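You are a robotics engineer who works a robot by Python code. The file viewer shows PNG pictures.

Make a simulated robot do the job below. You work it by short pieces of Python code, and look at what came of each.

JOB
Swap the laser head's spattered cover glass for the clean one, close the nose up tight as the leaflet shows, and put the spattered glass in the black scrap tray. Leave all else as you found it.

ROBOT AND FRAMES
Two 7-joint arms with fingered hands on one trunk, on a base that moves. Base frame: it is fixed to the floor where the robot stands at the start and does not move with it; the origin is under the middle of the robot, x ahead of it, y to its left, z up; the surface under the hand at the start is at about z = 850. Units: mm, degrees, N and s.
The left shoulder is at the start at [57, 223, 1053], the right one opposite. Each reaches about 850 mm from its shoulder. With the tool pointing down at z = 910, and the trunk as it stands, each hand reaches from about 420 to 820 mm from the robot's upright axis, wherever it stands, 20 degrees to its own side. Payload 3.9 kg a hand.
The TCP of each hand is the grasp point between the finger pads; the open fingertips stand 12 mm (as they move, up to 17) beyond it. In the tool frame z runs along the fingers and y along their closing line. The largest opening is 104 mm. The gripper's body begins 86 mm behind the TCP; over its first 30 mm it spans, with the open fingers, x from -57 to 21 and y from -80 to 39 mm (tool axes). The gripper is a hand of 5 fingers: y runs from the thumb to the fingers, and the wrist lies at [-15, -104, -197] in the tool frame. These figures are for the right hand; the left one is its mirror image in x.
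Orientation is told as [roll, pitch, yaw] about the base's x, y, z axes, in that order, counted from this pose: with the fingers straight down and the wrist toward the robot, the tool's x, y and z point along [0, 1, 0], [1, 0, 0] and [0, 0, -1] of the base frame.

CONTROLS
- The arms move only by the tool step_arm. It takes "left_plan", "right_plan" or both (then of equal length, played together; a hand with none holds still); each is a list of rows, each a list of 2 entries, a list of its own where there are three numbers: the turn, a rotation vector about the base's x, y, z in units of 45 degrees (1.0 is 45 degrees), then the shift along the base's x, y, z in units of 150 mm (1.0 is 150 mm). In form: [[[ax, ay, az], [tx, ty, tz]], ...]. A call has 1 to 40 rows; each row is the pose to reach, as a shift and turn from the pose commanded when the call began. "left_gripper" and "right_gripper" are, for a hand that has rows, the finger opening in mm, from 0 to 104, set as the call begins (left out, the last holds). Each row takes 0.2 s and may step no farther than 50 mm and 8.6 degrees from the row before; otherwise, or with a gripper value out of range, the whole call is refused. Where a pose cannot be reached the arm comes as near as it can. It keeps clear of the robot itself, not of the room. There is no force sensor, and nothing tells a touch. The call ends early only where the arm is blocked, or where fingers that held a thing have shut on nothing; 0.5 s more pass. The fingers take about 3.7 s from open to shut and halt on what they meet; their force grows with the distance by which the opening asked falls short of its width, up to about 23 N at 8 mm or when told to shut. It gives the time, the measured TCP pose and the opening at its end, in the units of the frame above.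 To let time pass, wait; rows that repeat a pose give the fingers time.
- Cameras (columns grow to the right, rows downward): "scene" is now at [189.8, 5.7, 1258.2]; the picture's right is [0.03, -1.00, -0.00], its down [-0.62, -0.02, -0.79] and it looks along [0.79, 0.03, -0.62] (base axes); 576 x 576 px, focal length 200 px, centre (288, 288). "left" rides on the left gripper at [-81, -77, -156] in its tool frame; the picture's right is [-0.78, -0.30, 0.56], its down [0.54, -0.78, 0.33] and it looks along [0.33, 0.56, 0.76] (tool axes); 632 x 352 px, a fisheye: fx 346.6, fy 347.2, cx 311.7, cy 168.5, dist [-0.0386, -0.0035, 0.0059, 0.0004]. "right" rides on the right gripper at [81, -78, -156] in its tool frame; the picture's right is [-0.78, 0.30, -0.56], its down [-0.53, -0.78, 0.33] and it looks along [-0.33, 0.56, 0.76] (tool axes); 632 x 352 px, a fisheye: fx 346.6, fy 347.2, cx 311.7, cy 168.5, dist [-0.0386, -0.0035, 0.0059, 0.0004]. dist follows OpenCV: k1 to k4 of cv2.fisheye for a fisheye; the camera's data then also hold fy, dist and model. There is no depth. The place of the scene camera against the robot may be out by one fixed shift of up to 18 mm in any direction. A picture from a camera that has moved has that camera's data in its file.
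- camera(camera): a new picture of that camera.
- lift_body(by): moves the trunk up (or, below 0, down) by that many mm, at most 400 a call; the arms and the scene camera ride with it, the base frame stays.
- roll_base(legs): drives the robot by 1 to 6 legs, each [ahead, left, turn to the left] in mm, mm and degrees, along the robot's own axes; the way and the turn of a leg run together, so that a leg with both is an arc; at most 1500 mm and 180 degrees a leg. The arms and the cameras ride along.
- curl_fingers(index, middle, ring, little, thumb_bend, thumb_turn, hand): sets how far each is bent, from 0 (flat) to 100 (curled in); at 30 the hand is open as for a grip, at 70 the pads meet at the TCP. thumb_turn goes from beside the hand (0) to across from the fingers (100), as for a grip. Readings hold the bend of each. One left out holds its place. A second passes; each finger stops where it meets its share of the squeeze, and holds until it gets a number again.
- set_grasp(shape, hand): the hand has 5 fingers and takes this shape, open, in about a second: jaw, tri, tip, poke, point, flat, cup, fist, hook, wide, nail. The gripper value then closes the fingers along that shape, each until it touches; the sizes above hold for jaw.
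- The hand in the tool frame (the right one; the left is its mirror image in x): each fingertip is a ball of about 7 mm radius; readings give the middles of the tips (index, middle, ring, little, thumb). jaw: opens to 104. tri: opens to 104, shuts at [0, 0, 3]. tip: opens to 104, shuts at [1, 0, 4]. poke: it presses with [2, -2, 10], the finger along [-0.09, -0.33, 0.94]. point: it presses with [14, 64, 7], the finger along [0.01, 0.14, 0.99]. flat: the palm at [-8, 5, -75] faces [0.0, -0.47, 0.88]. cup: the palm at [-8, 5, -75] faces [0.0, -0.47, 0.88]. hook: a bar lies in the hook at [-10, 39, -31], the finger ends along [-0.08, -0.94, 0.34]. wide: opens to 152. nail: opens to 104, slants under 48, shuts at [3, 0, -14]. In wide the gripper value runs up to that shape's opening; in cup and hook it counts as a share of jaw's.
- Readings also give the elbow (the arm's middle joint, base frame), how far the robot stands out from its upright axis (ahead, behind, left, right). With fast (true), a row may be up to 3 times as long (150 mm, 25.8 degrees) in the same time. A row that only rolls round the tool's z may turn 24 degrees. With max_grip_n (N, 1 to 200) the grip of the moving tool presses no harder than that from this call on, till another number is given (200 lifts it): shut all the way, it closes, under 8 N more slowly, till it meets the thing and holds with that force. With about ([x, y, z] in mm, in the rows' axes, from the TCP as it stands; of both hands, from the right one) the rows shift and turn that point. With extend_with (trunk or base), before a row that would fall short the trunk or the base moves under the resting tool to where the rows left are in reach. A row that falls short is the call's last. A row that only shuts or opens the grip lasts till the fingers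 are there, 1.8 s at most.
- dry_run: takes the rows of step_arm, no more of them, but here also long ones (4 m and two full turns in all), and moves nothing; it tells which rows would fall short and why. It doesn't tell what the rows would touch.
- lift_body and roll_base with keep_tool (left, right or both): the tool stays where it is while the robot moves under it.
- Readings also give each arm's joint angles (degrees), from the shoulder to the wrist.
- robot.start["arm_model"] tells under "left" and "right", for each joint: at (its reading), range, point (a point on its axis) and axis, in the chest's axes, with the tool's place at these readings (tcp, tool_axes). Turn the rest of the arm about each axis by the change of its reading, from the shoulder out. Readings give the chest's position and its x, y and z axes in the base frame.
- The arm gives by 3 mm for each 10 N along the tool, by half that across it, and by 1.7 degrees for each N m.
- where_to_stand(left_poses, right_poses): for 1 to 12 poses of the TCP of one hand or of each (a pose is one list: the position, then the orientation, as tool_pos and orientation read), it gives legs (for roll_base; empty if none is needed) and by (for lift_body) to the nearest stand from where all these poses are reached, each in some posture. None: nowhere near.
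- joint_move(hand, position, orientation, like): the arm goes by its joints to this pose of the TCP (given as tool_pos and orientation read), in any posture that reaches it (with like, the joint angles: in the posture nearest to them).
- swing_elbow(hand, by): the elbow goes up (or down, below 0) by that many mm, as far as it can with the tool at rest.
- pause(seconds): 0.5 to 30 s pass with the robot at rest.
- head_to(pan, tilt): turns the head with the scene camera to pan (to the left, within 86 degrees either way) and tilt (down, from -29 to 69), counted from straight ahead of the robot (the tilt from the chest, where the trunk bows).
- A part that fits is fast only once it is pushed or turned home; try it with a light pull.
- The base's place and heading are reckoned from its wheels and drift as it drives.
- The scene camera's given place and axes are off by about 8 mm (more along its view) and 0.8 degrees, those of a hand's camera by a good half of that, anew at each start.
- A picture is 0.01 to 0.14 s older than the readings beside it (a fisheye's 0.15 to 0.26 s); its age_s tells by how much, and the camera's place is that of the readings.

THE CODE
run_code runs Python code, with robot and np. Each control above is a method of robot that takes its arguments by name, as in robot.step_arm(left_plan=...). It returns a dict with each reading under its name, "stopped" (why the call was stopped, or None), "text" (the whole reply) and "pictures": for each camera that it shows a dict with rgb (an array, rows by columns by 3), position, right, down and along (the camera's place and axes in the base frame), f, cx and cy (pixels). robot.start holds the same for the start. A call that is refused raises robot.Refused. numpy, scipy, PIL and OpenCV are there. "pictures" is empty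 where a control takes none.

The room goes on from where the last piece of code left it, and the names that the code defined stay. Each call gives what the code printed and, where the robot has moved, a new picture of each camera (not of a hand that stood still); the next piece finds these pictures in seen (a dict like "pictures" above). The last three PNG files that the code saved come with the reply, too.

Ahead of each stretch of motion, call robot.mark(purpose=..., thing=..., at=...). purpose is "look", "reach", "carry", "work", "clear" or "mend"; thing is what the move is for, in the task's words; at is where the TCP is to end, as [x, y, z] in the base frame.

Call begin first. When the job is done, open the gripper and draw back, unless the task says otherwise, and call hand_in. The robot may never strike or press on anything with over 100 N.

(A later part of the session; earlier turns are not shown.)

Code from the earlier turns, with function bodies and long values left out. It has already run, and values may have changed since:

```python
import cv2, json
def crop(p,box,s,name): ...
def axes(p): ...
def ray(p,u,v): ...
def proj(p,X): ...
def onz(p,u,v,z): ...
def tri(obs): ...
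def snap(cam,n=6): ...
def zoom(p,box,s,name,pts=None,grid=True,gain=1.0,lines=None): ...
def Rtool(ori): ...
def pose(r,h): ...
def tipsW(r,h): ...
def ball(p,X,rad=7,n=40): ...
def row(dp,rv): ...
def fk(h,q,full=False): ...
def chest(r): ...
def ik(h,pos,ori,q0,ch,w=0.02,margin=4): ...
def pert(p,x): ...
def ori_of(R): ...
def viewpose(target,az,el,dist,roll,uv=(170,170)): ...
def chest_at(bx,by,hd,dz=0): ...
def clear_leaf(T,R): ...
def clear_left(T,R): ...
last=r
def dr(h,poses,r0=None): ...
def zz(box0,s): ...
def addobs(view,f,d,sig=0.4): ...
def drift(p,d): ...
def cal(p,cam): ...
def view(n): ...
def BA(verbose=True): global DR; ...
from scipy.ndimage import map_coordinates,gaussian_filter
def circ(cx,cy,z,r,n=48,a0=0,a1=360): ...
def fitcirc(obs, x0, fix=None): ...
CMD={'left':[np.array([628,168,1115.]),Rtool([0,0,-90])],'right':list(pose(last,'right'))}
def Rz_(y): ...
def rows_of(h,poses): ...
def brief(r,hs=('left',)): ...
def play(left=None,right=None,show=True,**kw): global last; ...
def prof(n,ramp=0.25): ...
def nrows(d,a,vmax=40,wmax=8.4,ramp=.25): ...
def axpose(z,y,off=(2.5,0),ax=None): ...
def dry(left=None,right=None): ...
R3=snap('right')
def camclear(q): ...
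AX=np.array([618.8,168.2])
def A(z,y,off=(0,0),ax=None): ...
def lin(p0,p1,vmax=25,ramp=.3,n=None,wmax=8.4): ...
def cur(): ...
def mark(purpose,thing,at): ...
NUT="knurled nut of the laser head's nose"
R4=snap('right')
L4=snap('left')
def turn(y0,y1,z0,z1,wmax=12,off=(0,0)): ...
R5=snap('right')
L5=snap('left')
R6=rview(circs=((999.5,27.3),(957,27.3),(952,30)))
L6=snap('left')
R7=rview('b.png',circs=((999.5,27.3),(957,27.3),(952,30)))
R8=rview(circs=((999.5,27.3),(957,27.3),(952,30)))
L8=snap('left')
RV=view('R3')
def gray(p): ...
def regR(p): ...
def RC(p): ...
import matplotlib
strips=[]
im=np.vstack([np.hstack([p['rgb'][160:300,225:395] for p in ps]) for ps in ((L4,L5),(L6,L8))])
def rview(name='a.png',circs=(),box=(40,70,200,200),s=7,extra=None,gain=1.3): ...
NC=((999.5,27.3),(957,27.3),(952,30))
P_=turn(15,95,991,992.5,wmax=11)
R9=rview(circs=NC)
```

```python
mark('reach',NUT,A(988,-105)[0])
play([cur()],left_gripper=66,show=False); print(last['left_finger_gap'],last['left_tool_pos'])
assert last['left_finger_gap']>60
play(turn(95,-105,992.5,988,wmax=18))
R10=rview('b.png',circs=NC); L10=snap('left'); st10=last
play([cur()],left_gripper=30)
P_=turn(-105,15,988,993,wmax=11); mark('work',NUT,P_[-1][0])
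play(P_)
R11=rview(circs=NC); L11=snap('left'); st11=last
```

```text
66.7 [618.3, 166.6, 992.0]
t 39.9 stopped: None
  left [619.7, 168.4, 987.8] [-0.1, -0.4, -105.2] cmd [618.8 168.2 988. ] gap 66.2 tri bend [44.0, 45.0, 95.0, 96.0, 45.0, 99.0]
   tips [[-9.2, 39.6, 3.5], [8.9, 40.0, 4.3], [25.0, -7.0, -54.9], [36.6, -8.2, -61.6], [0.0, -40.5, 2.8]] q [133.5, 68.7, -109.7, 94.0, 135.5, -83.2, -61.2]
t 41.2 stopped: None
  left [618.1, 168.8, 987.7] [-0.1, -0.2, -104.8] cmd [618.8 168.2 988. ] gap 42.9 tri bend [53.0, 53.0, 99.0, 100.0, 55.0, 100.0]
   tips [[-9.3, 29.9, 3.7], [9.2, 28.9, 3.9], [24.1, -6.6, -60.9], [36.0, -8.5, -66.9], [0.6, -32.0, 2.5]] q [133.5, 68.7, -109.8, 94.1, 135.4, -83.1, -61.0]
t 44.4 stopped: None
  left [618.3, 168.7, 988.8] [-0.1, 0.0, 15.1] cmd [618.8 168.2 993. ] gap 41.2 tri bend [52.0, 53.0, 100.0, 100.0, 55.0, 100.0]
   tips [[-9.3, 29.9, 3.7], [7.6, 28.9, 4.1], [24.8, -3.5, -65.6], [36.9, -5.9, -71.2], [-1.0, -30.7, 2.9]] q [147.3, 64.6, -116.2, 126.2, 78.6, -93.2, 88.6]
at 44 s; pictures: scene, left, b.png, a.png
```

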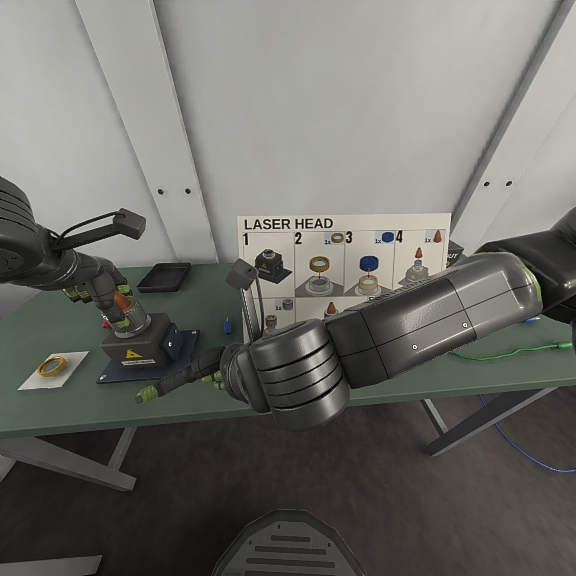

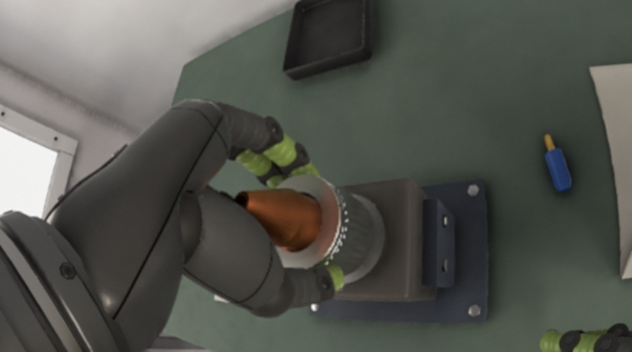

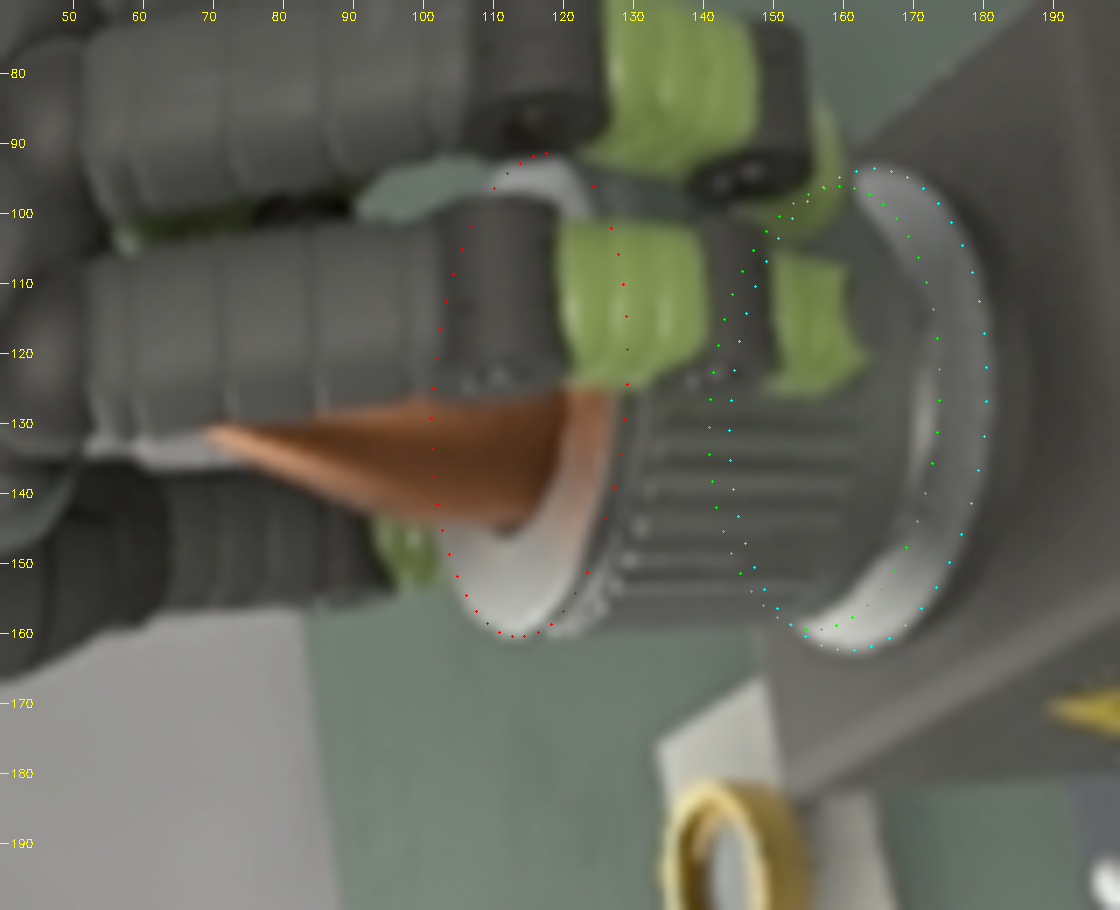

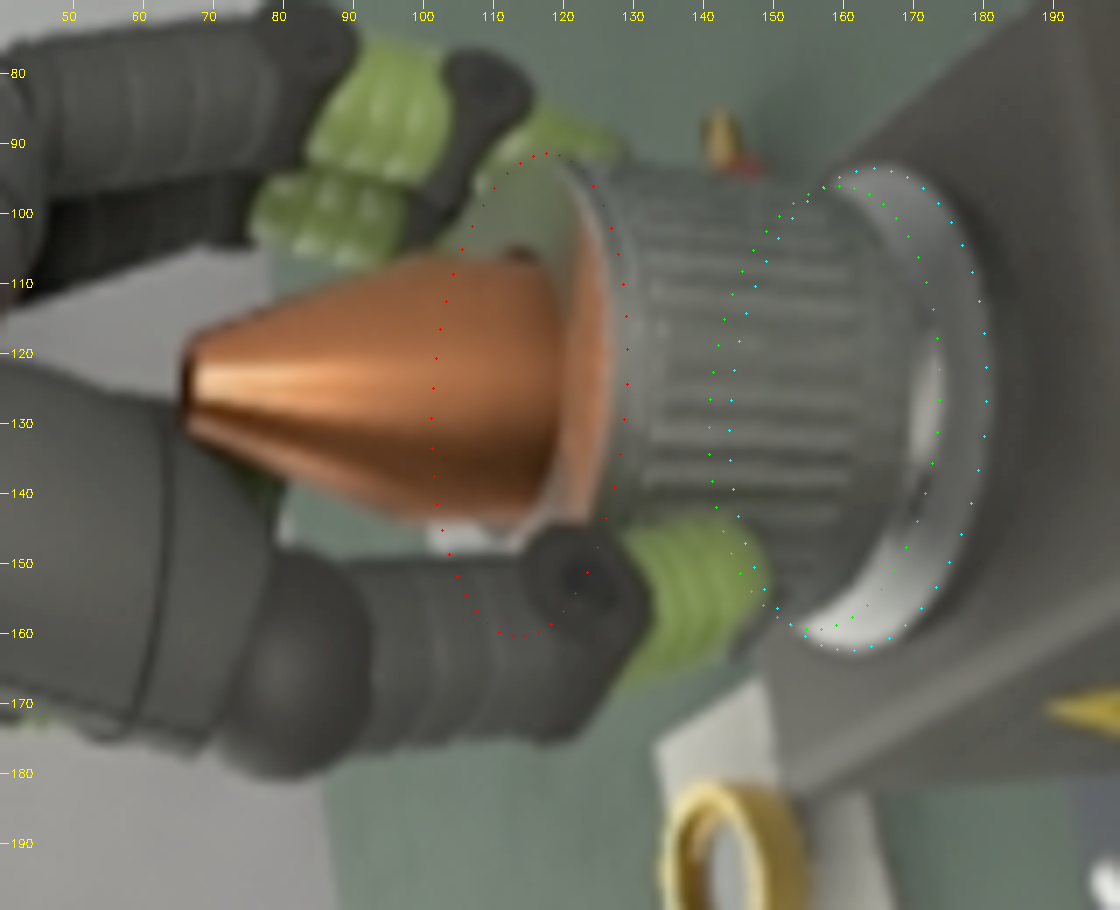

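```python
P_=turn(15,95,993,993.5,wmax=11); mark('work',NUT,P_[-1][0])
play(P_)
R12=rview(circs=NC); L12=snap('left'); st12=last
def nutedge(q):
    a=q['rgb'].astype(float); red=(a[...,0]-a[...,1])/(a.sum(2))
    pr=red[129:139,122:134].mean(0); d=-np.diff(pr); i=np.argmax(d); w=np.maximum(d[max(i-2,0):i+3],0); return 122.5+(np.arange(max(i-2,0),i+3)*w).sum()/w.sum()
for n,q in ((0,RC(R3)),(0,RC(R4)),(250,RC(R5)),(250,RC(R6)),(250,RC(R7)),(370,RC(R8)),(450,R9),(450,R10),(570,R11),(650,R12)): print(n,round(nutedge(q),2))
```

```text
t 46.5 stopped: None
  left [618.3, 167.6, 989.4] [-0.1, 0.1, 94.8] cmd [618.8 168.2 993.5] gap 41.3 tri bend [52.0, 53.0, 100.0, 100.0, 55.0, 100.0]
   tips [[-9.3, 29.9, 3.7], [8.4, 30.2, 4.0], [24.8, -3.5, -65.6], [36.9, -5.9, -71.2], [-1.0, -30.7, 2.9]] q [146.3, 38.2, -129.9, 101.0, 110.2, -113.0, 158.0]
0 127.8
0 128.45
code31:6: RuntimeWarning: invalid value encountered in divide
  a=q['rgb'].astype(float); red=(a[...,0]-a[...,1])/(a.sum(2))
250 126.9
250 126.81
250 128.11
370 126.53
450 126.0
450 126.41
570 125.65
650 125.44
at 46 s; pictures: scene, left, a.png
```

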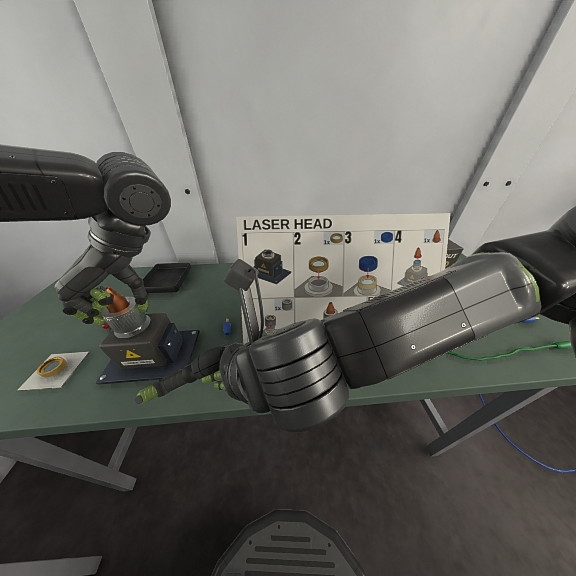

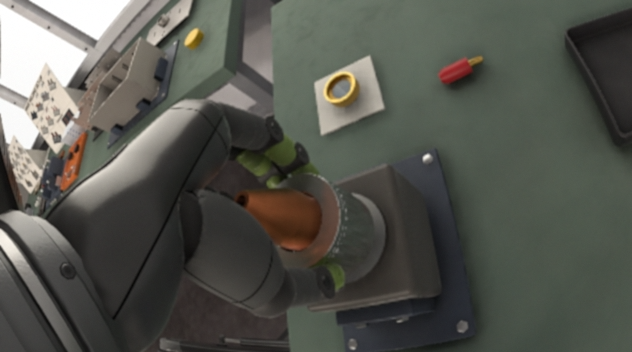

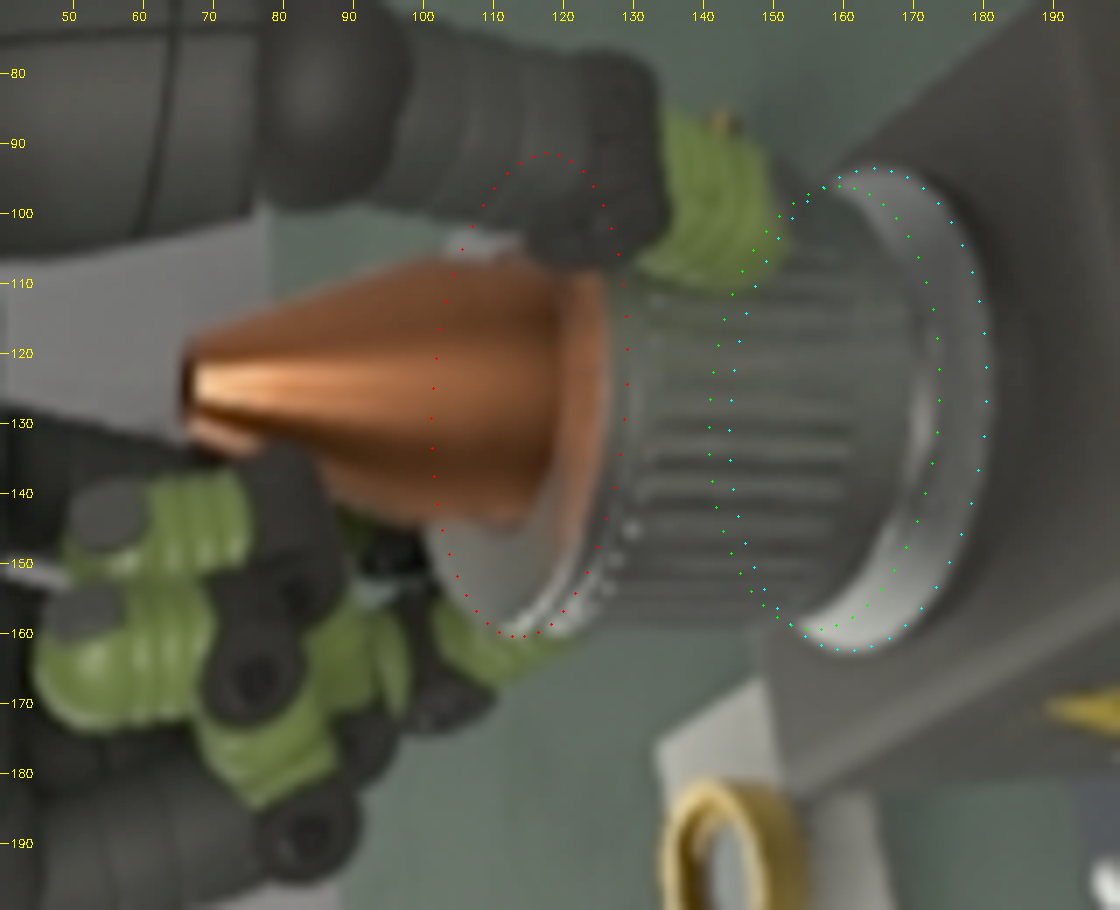

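```python
mark('reach',NUT,A(988.5,-105)[0])
play([cur()],left_gripper=66,show=False); print(last['left_finger_gap'],last['left_tool_pos'])
assert last['left_finger_gap']>60
play(turn(95,-105,993.5,988.5,wmax=20),show=False)
R13=rview('b.png',circs=NC); L13=snap('left'); st13=last
play([cur()],left_gripper=30)
P_=turn(-105,15,988.5,993.5,wmax=12); mark('work',NUT,P_[-1][0])
play(P_)
R14=rview(circs=NC); L14=snap('left'); st14=last; print(nutedge(R14))
```

```text
69.0 [618.6, 170.1, 993.2]
t 52.2 stopped: None
  left [618.9, 167.9, 987.8] [-0.1, -0.1, -104.9] cmd [618.8 168.2 988.5] gap 42.7 tri bend [53.0, 54.0, 99.0, 100.0, 55.0, 100.0]
   tips [[-9.3, 29.3, 3.8], [8.7, 29.0, 3.6], [25.1, -6.7, -61.3], [36.3, -7.1, -67.2], [1.1, -32.3, 2.6]] q [132.8, 68.7, -109.0, 94.2, 135.1, -83.2, -60.7]
t 55.1 stopped: None
  left [619.8, 169.3, 989.3] [0.0, -0.2, 15.0] cmd [618.8 168.2 993.5] gap 40.7 tri bend [53.0, 53.0, 100.0, 100.0, 55.0, 100.0]
   tips [[-9.3, 29.3, 3.8], [8.7, 29.0, 3.6], [24.8, -4.5, -64.2], [37.5, -6.7, -71.1], [0.6, -32.0, 3.1]] q [148.3, 64.2, -117.8, 126.2, 78.6, -92.3, 88.8]
124.67249910460451
at 55 s; pictures: scene, left, b.png, a.png
```

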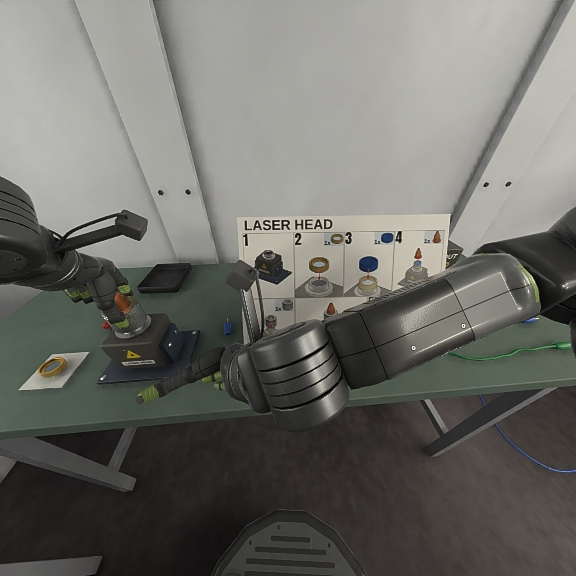

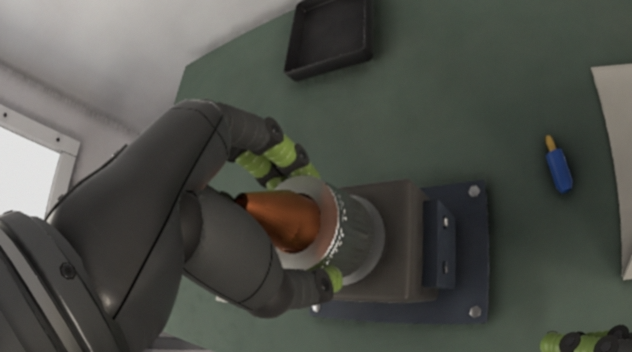

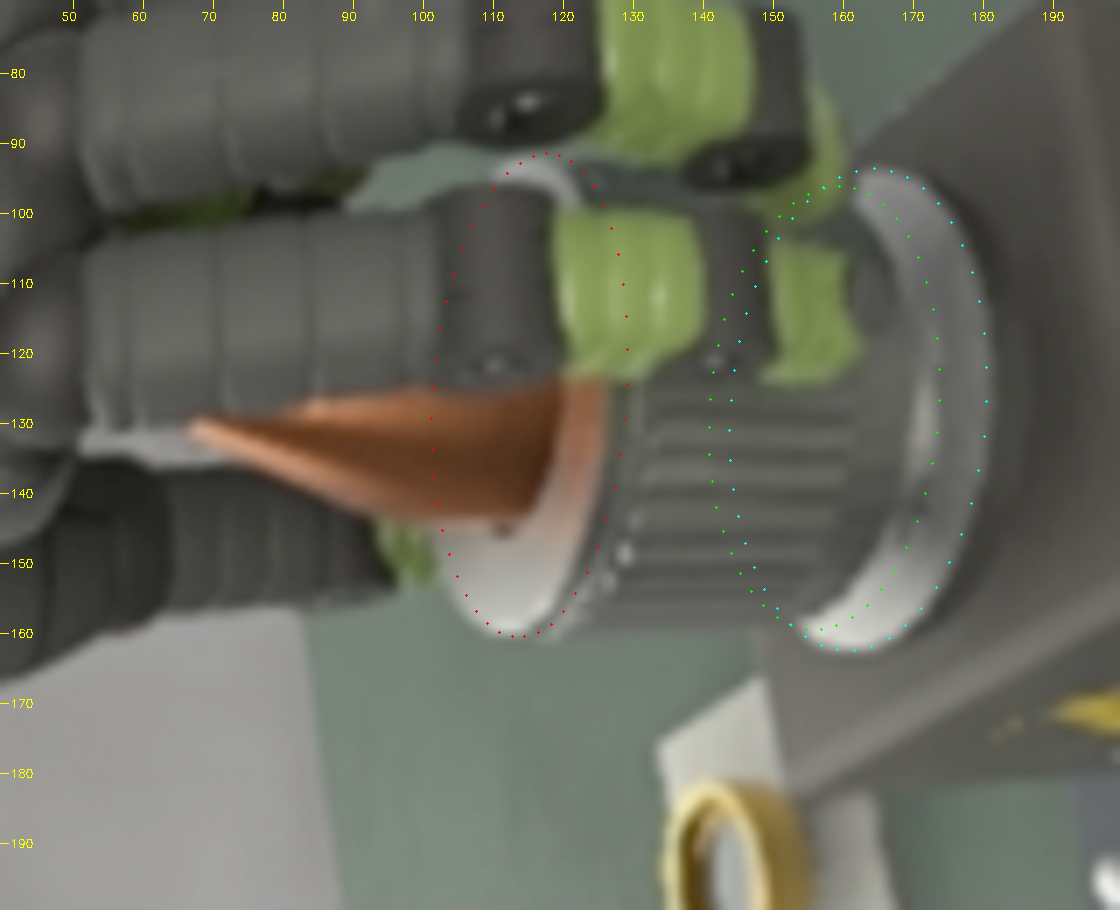

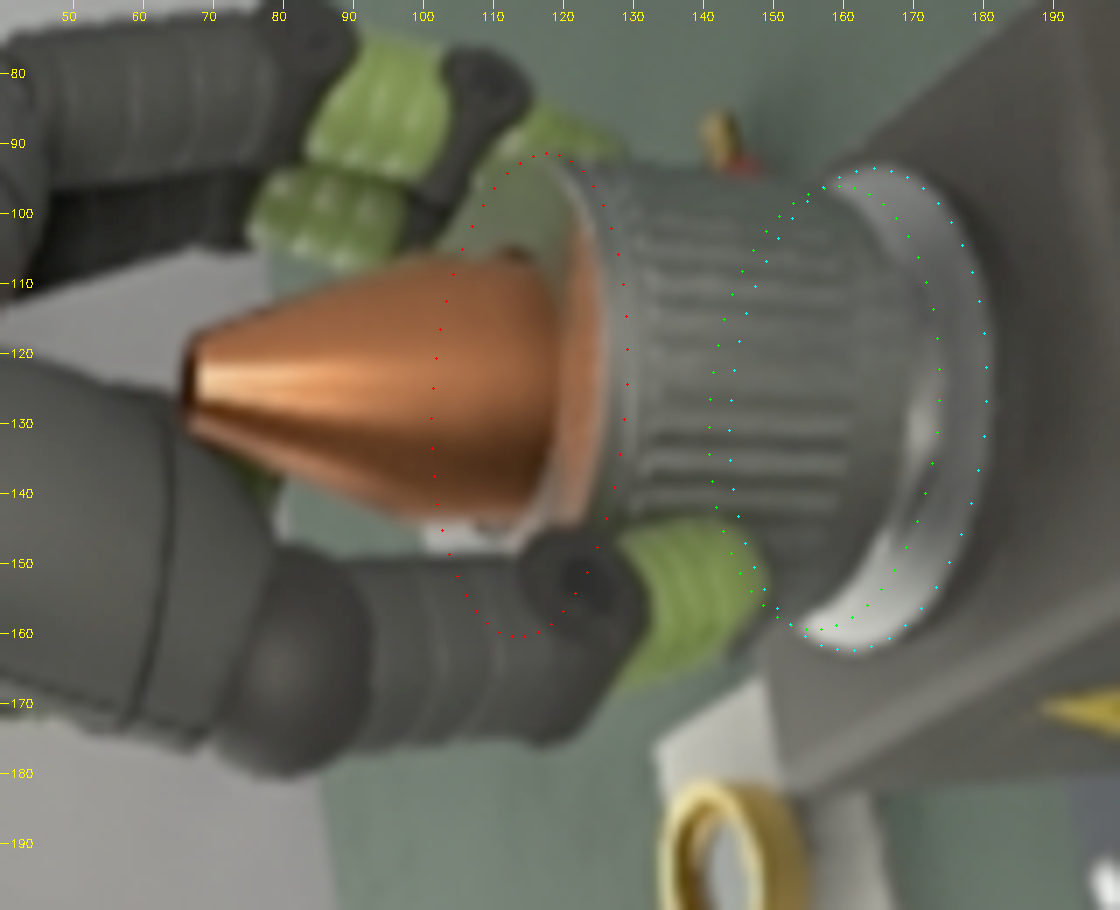

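```python
def nutedge(q):
    a=q['rgb'].astype(float); red=(a[...,0]-a[...,1])/(a.sum(2)+1)
    pr=red[129:139,120:134].mean(0); d=-np.diff(pr); d[:2]*=.3; i=np.argmax(d); w=np.maximum(d[max(i-2,0):i+3],0); return 120.5+(np.arange(max(i-2,0),i+3)*w).sum()/w.sum()
P_=turn(15,95,993.5,994,wmax=12); mark('work',NUT,P_[-1][0])
play(P_)
R15=rview(circs=NC); L15=snap('left'); st15=last; print(nutedge(R15))
```

```text
t 57.1 stopped: None
  left [618.6, 169.9, 989.6] [0.1, -0.1, 95.0] cmd [618.8 168.2 994. ] gap 40.4 tri bend [53.0, 53.0, 100.0, 100.0, 55.0, 100.0]
   tips [[-9.3, 29.3, 3.8], [8.7, 29.0, 3.6], [24.8, -4.5, -64.2], [37.5, -6.7, -71.1], [-0.1, -31.8, 2.9]] q [146.9, 37.8, -130.7, 100.8, 110.8, -112.8, 157.7]
124.35189093412492
at 57 s; pictures: scene, left, a.png
```

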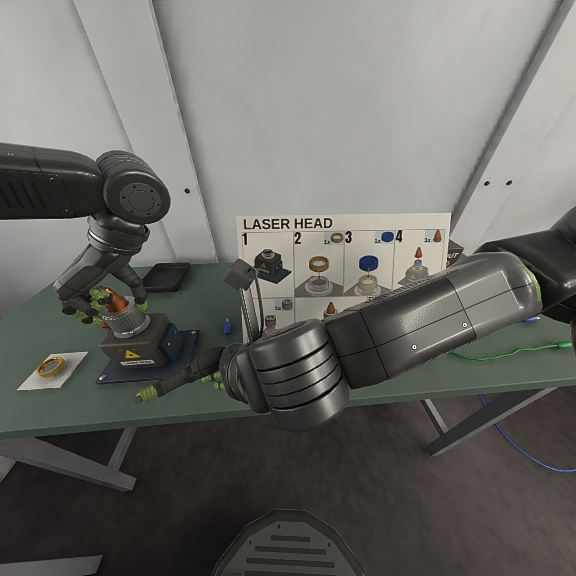

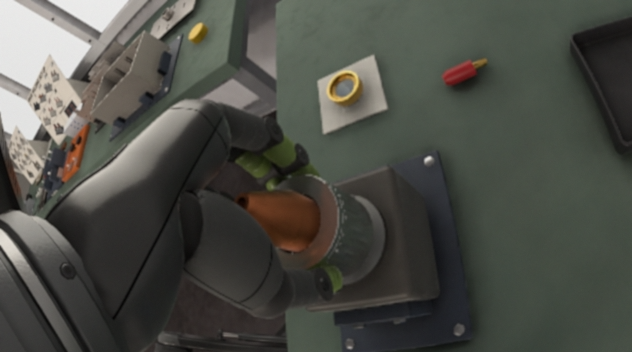

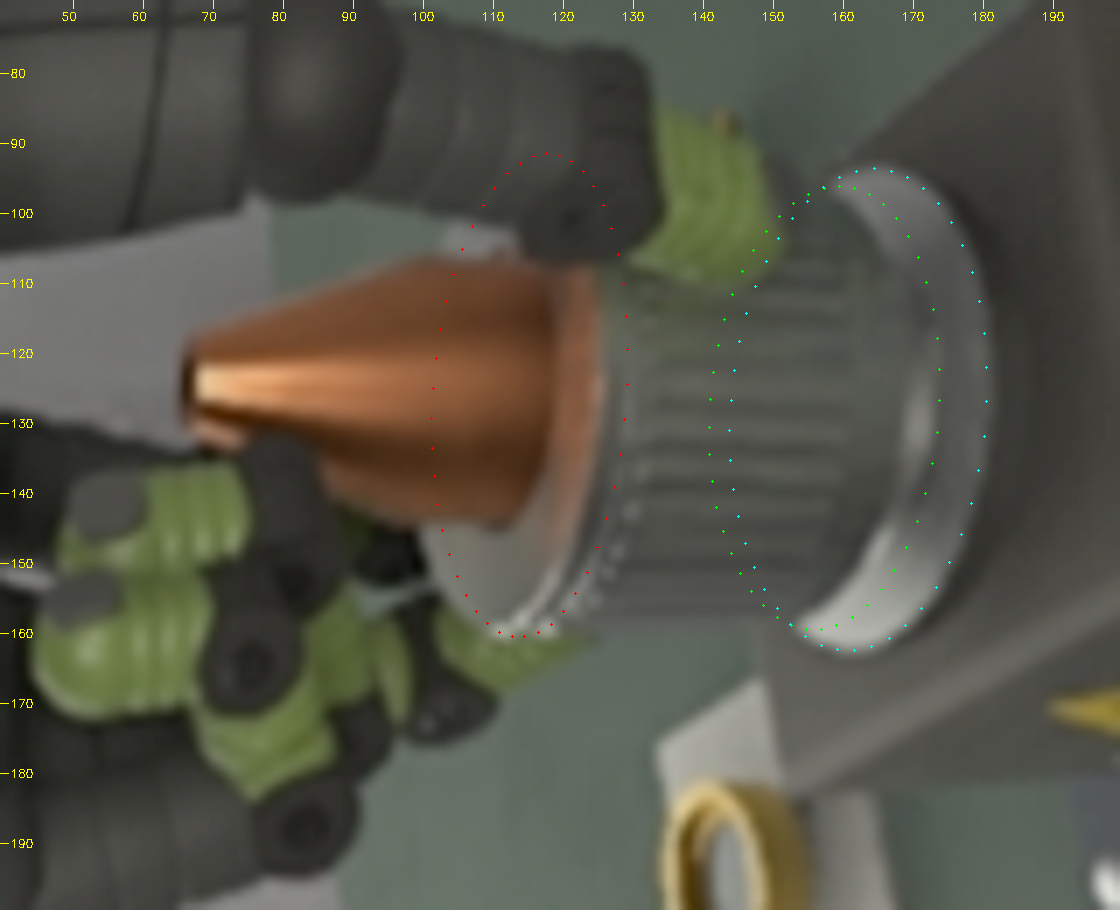

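```python
TOT=850; zg=989
def unscrew_stroke():
    global TOT,zg
    mark('reach',NUT,A(zg,-105)[0]); z0=CMD['left'][0][2]
    play([cur()],left_gripper=66,show=False)
    assert last['left_finger_gap']>60
    play(turn(95,-105,z0,zg,wmax=20),show=False)
    q0=rview('b.png',circs=NC)
    play([cur()],left_gripper=30,show=False); zr=last['left_tool_pos'][2]
    P_=turn(-105,95,zg,zg+5.5,wmax=14); mark('work',NUT,P_[-1][0])
    play(P_); TOT+=200; zg+=.7
    q=rview(circs=NC); print(TOT,'edge',nutedge(q),'rise of TCP',last['left_tool_pos'][2]-zr); return q
R16=unscrew_stroke()
```

```text
t 66.7 stopped: None
  left [619.0, 169.0, 990.5] [-0.1, 0.0, 94.7] cmd [618.8 168.2 994.5] gap 40.3 tri bend [52.0, 53.0, 100.0, 100.0, 55.0, 100.0]
   tips [[-7.3, 30.0, 4.8], [9.0, 29.6, 3.8], [25.0, -4.2, -66.4], [36.5, -5.1, -70.9], [0.8, -31.8, 2.7]] q [146.7, 37.7, -131.0, 100.8, 110.6, -112.2, 157.6]
1050 edge 123.68054629639069 rise of TCP 2.7999999999999545
at 67 s; pictures: scene, b.png, a.png
```

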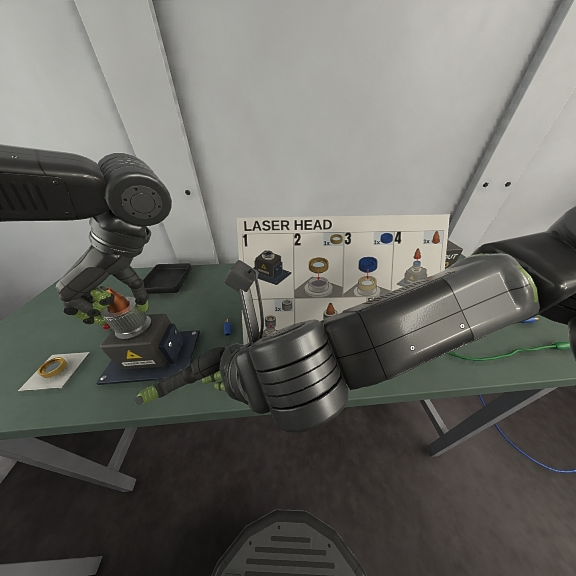

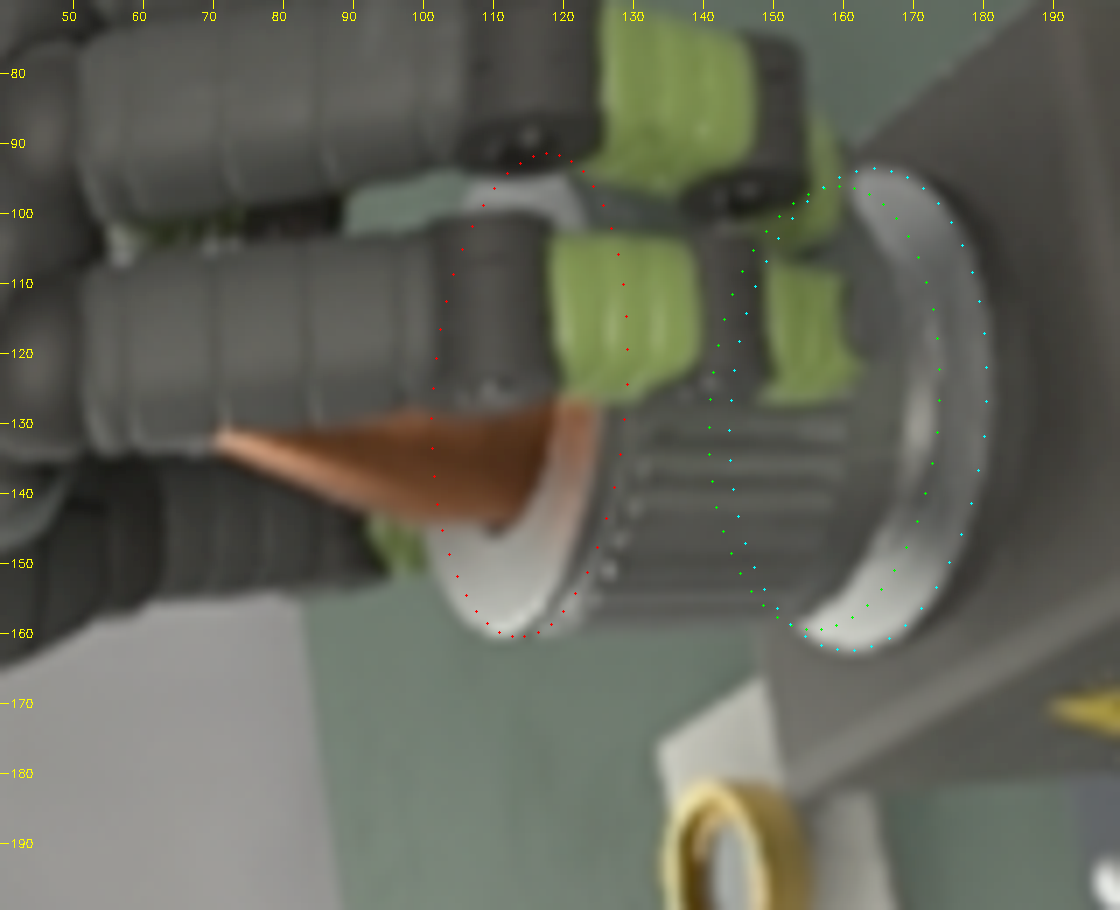

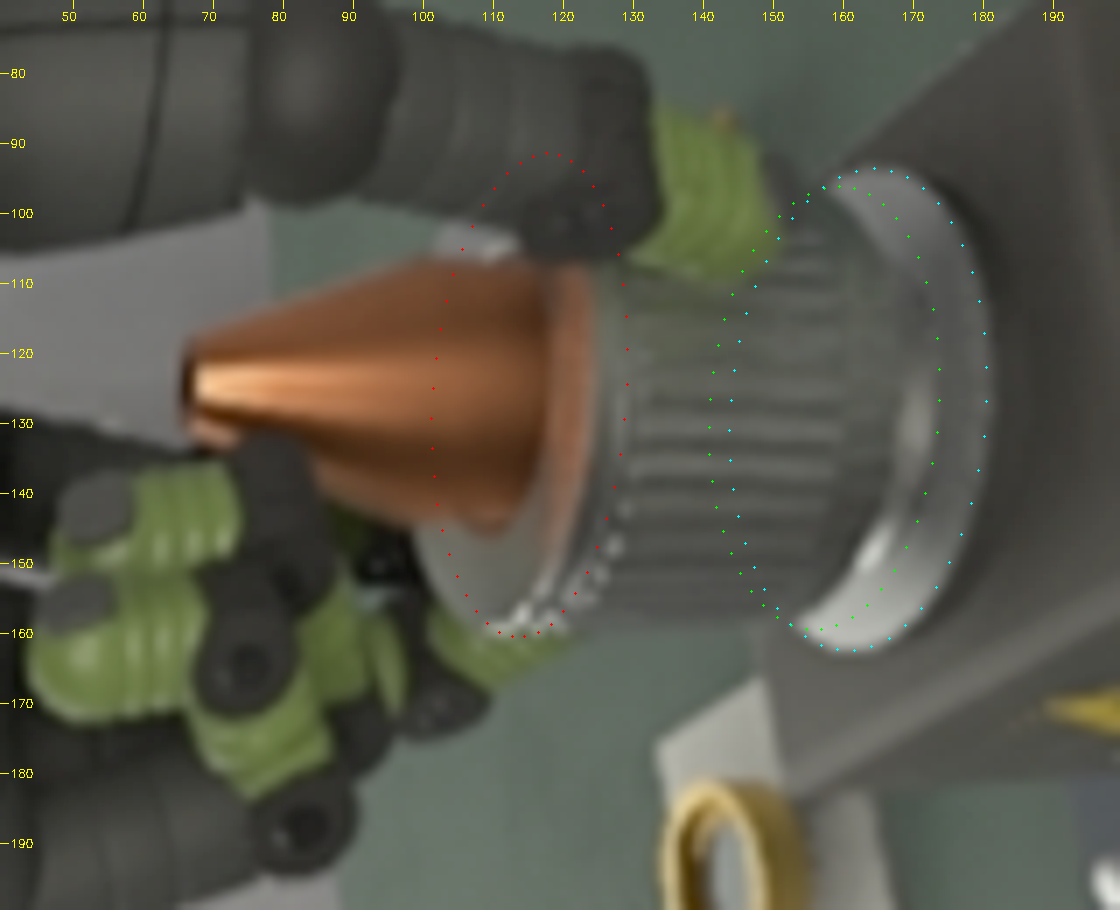

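```python
R17=unscrew_stroke()
```

```text
t 76.7 stopped: None
  left [617.7, 167.2, 996.1] [0.1, 0.0, 95.0] cmd [618.8 168.2 995.2] gap 42.0 tri bend [52.0, 52.0, 100.0, 100.0, 55.0, 100.0]
   tips [[-9.2, 29.7, 3.8], [7.7, 29.9, 3.5], [24.5, -4.2, -66.1], [37.3, -5.8, -71.2], [-0.9, -30.6, 2.8]] q [146.5, 38.0, -129.4, 99.9, 110.7, -114.0, 157.4]
1250 edge 120.8353432152032 rise of TCP 7.300000000000068
at 77 s; pictures: scene, left, b.png, a.png
```

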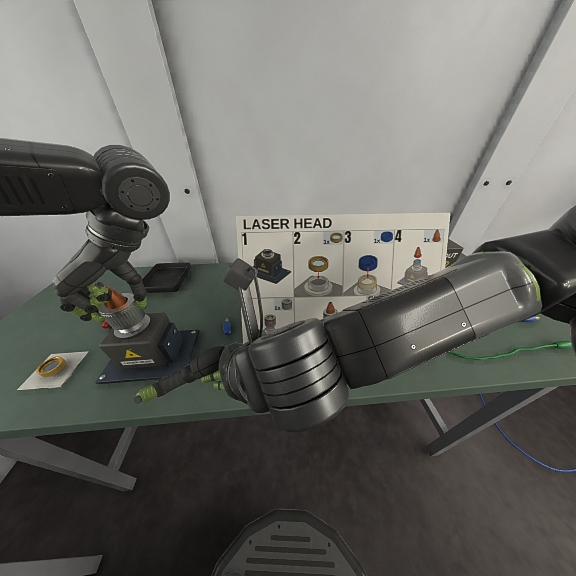

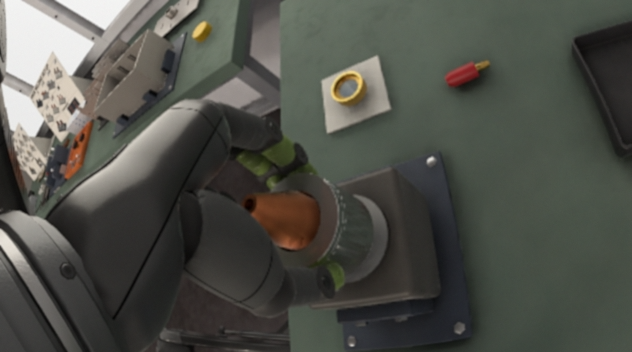

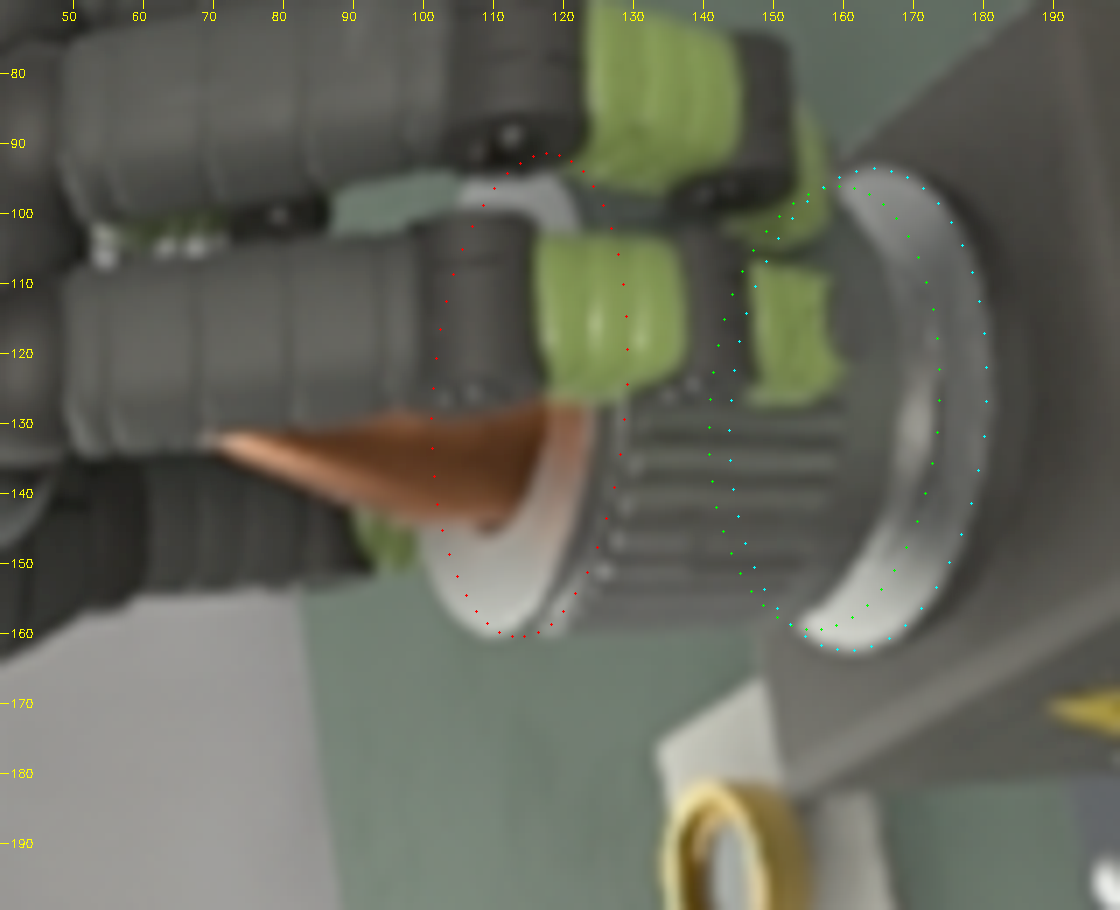

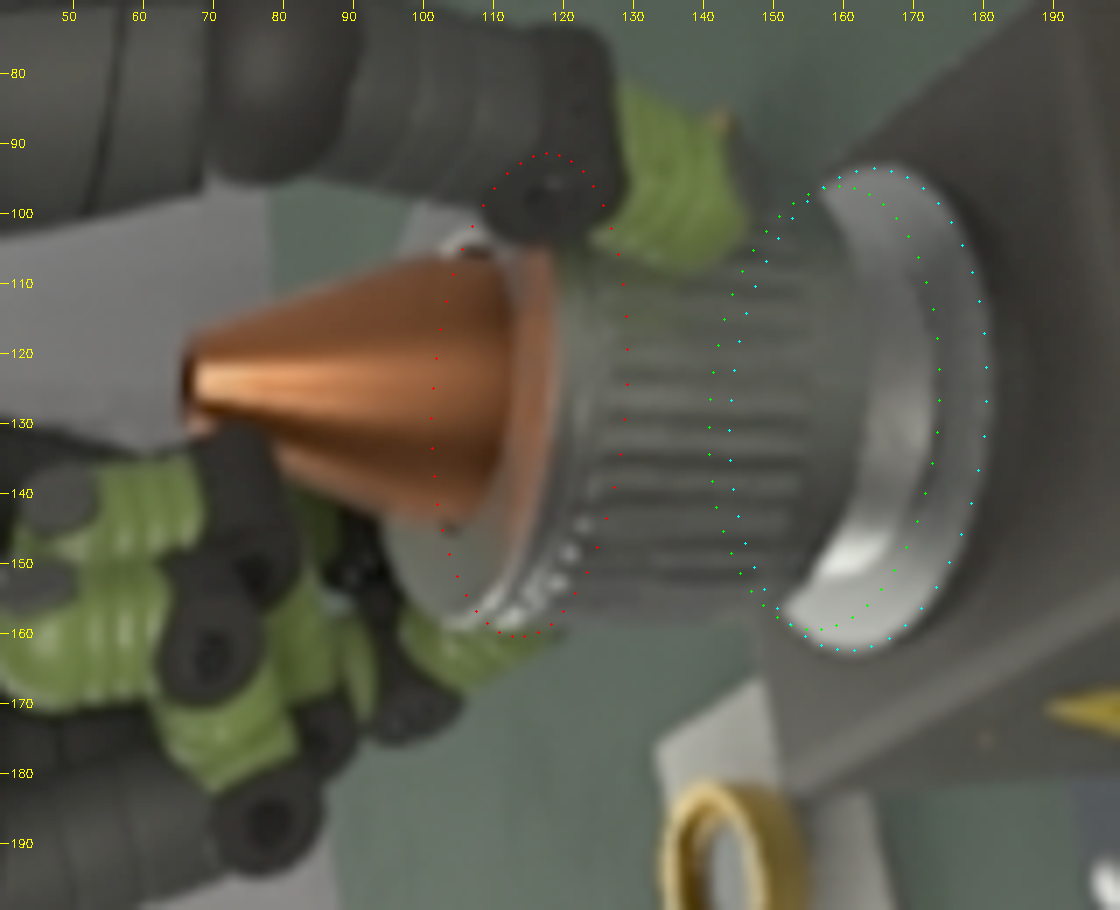

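```python
L17=snap('left'); st17=last
ZT=856.0
p=view('S0'); print([onz(p,u,v,ZT) for u,v in ((72,308),(183,235),(300,351))])
print('red',onz(view('L1'),341,248,ZT+6))
print('tray',[onz(view('S1'),*zz((10,255),6)(X,Y),ZT+z) for X,Y,z in ((785,227,0),(1007,221,0),(762,190,20),(990,187,20),(1078,48,20),(882,54,20))])
from scipy.interpolate import CubicSpline, PchipInterpolator
def path(wps,vmax=40,wmax=8.2,v0=6,v1=6,acc=8,rad=25):
    # wps: [x,y,z,yaw]; corners rounded; speeds in mm per row
    W=np.array(wps,float); k=vmax/wmax; Q=W*[1,1,1,k]; pts=[Q[0]]
    for i in range(1,len(Q)-1):
        a=Q[i-1]-Q[i]; b=Q[i+1]-Q[i]; la,lb=np.linalg.norm(a),np.linalg.norm(b); r_=rad[i-1] if hasattr(rad,'__len__') else rad
        ra,rb=(r_ if hasattr(r_,'__len__') else (r_,r_))
        p0=Q[i]+a/la*min(ra,la/2 if i>1 else la); p2=Q[i]+b/lb*min(rb,lb/2 if i<len(Q)-2 else lb)
        pts+=list(np.linspace(pts[-1],p0,30)[1:])
        for u in np.linspace(0,1,20)[1:]: pts.append((1-u)**2*p0+2*u*(1-u)*Q[i]+u*u*p2)
    pts+=list(np.linspace(pts[-1],Q[-1],30)[1:]); pts=np.array(pts); d=np.diff(pts,axis=0)
    ds=np.maximum(np.linalg.norm(d[:,:3],axis=1),np.abs(d[:,3]))+1e-9; S=np.r_[0,np.cumsum(ds)]; Sm=(S[1:]+S[:-1])/2
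    v=np.minimum(vmax,np.minimum(np.sqrt(v0**2+2*acc*Sm),np.sqrt(v1**2+2*acc*(S[-1]-Sm))))
    Tt=np.r_[0,np.cumsum(ds/v)]; n=int(np.ceil(Tt[-1])); tt=np.linspace(0,Tt[-1],n+1)[1:]
    O=np.c_[[np.interp(tt,Tt,pts[:,j]) for j in range(4)]].T
    return [(o[:3].copy(),Rz_(o[3]/k)) for o in O]
SP=dict(nut=np.array([775,515.]),noz=np.array([650,480.]),blue=np.array([745,390.]))
up=[A(z,95) for z in (998,1002,1007,1013,1020)]+path([[*AX,1020,95],[*AX,1088,80]],v0=8,v1=10,acc=2,vmax=16)
print(len(up),dry(up))
go=path([[*AX,1088,80],[*(AX+[20,50]),1100,55],[*SP['nut'],960,-40],[*SP['nut'],896,-40]],rad=[20,(80,40)],v0=12)
print(len(go),dry(up+go)); print(np.array([np.r_[g[0],ori_of(g[1])[2]] for g in up+go]).round())
```

```text
[array([578.17, 627.23, 856.  ]), array([1078.34,  535.4 ,  856.  ]), array([457.63, -13.81, 856.  ])]
red [753.93 296.76 862.  ]
tray [array([870.77, 256.9 , 856.  ]), array([842.88, 147.52, 856.  ]), array([877.42, 260.68, 876.  ]), array([846.44, 149.5 , 876.  ]), array([979.19, 118.97, 876.  ]), array([1006.01,  230.44,  876.  ])]
11 every row is in reach
19 every row is in reach
[[ 619.  168.  998.   95.]
 [ 619.  168. 1002.   95.]
 [ 619.  168. 1007.   95.]
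 [ 619.  168. 1013.   95.]
 [ 619.  168. 1020.   95.]
 [ 619.  168. 1029.   93.]
 [ 619.  168. 1039.   91.]
 [ 619.  168. 1051.   88.]
 [ 619.  168. 1065.   85.]
 [ 619.  168. 1077.   82.]
 [ 619.  168. 1088.   80.]
 [ 621.  175. 1090.   77.]
 [ 625.  184. 1092.   72.]
 [ 630.  197. 1095.   65.]
 [ 637.  213. 1099.   58.]
 [ 647.  236. 1092.   49.]
 [ 658.  261. 1080.   41.]
 [ 670.  286. 1068.   33.]
 [ 682.  312. 1056.   25.]
 [ 693.  337. 1044.   17.]
 [ 705.  362. 1032.    9.]
 [ 717.  388. 1020.    1.]
 [ 728.  413. 1008.   -7.]
 [ 740.  438.  996.  -15.]
 [ 752.  464.  984.  -24.]
 [ 763.  489.  971.  -32.]
 [ 772.  509.  948.  -38.]
 [ 775.  515.  924.  -40.]
 [ 775.  515.  906.  -40.]
 [ 775.  515.  896.  -40.]]
at 77 s; pictures: scene
```

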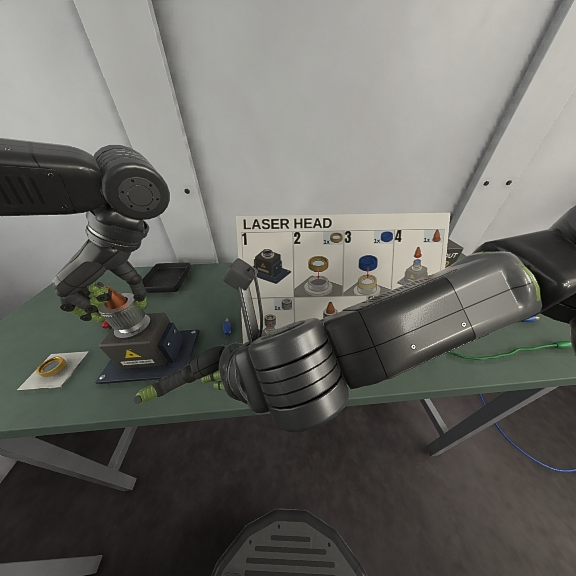

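```python
mark('carry',NUT,[*SP['nut'],885])
play(up)
R18=rview(box=(0,60,200,200),s=6); L18=snap('left'); S18=snap('scene'); st18=last
zoom(L18,(230,140,450,330),5,'b.png',gain=1.3)
```

```text
t 79.3 stopped: None
  left [620.1, 169.3, 1088.8] [0.1, 0.2, 80.1] cmd [ 618.8  168.2 1088. ] gap 40.5 tri bend [55.0, 52.0, 100.0, 100.0, 55.0, 100.0]
   tips [[-9.4, 27.4, 1.7], [9.5, 30.6, 3.9], [24.5, -4.2, -66.1], [37.3, -5.8, -71.2], [0.4, -30.1, 3.3]] q [159.5, 34.9, -132.2, 96.1, 109.9, -115.1, 134.7]
at 79 s; pictures: scene, left, a.png, b.png
```

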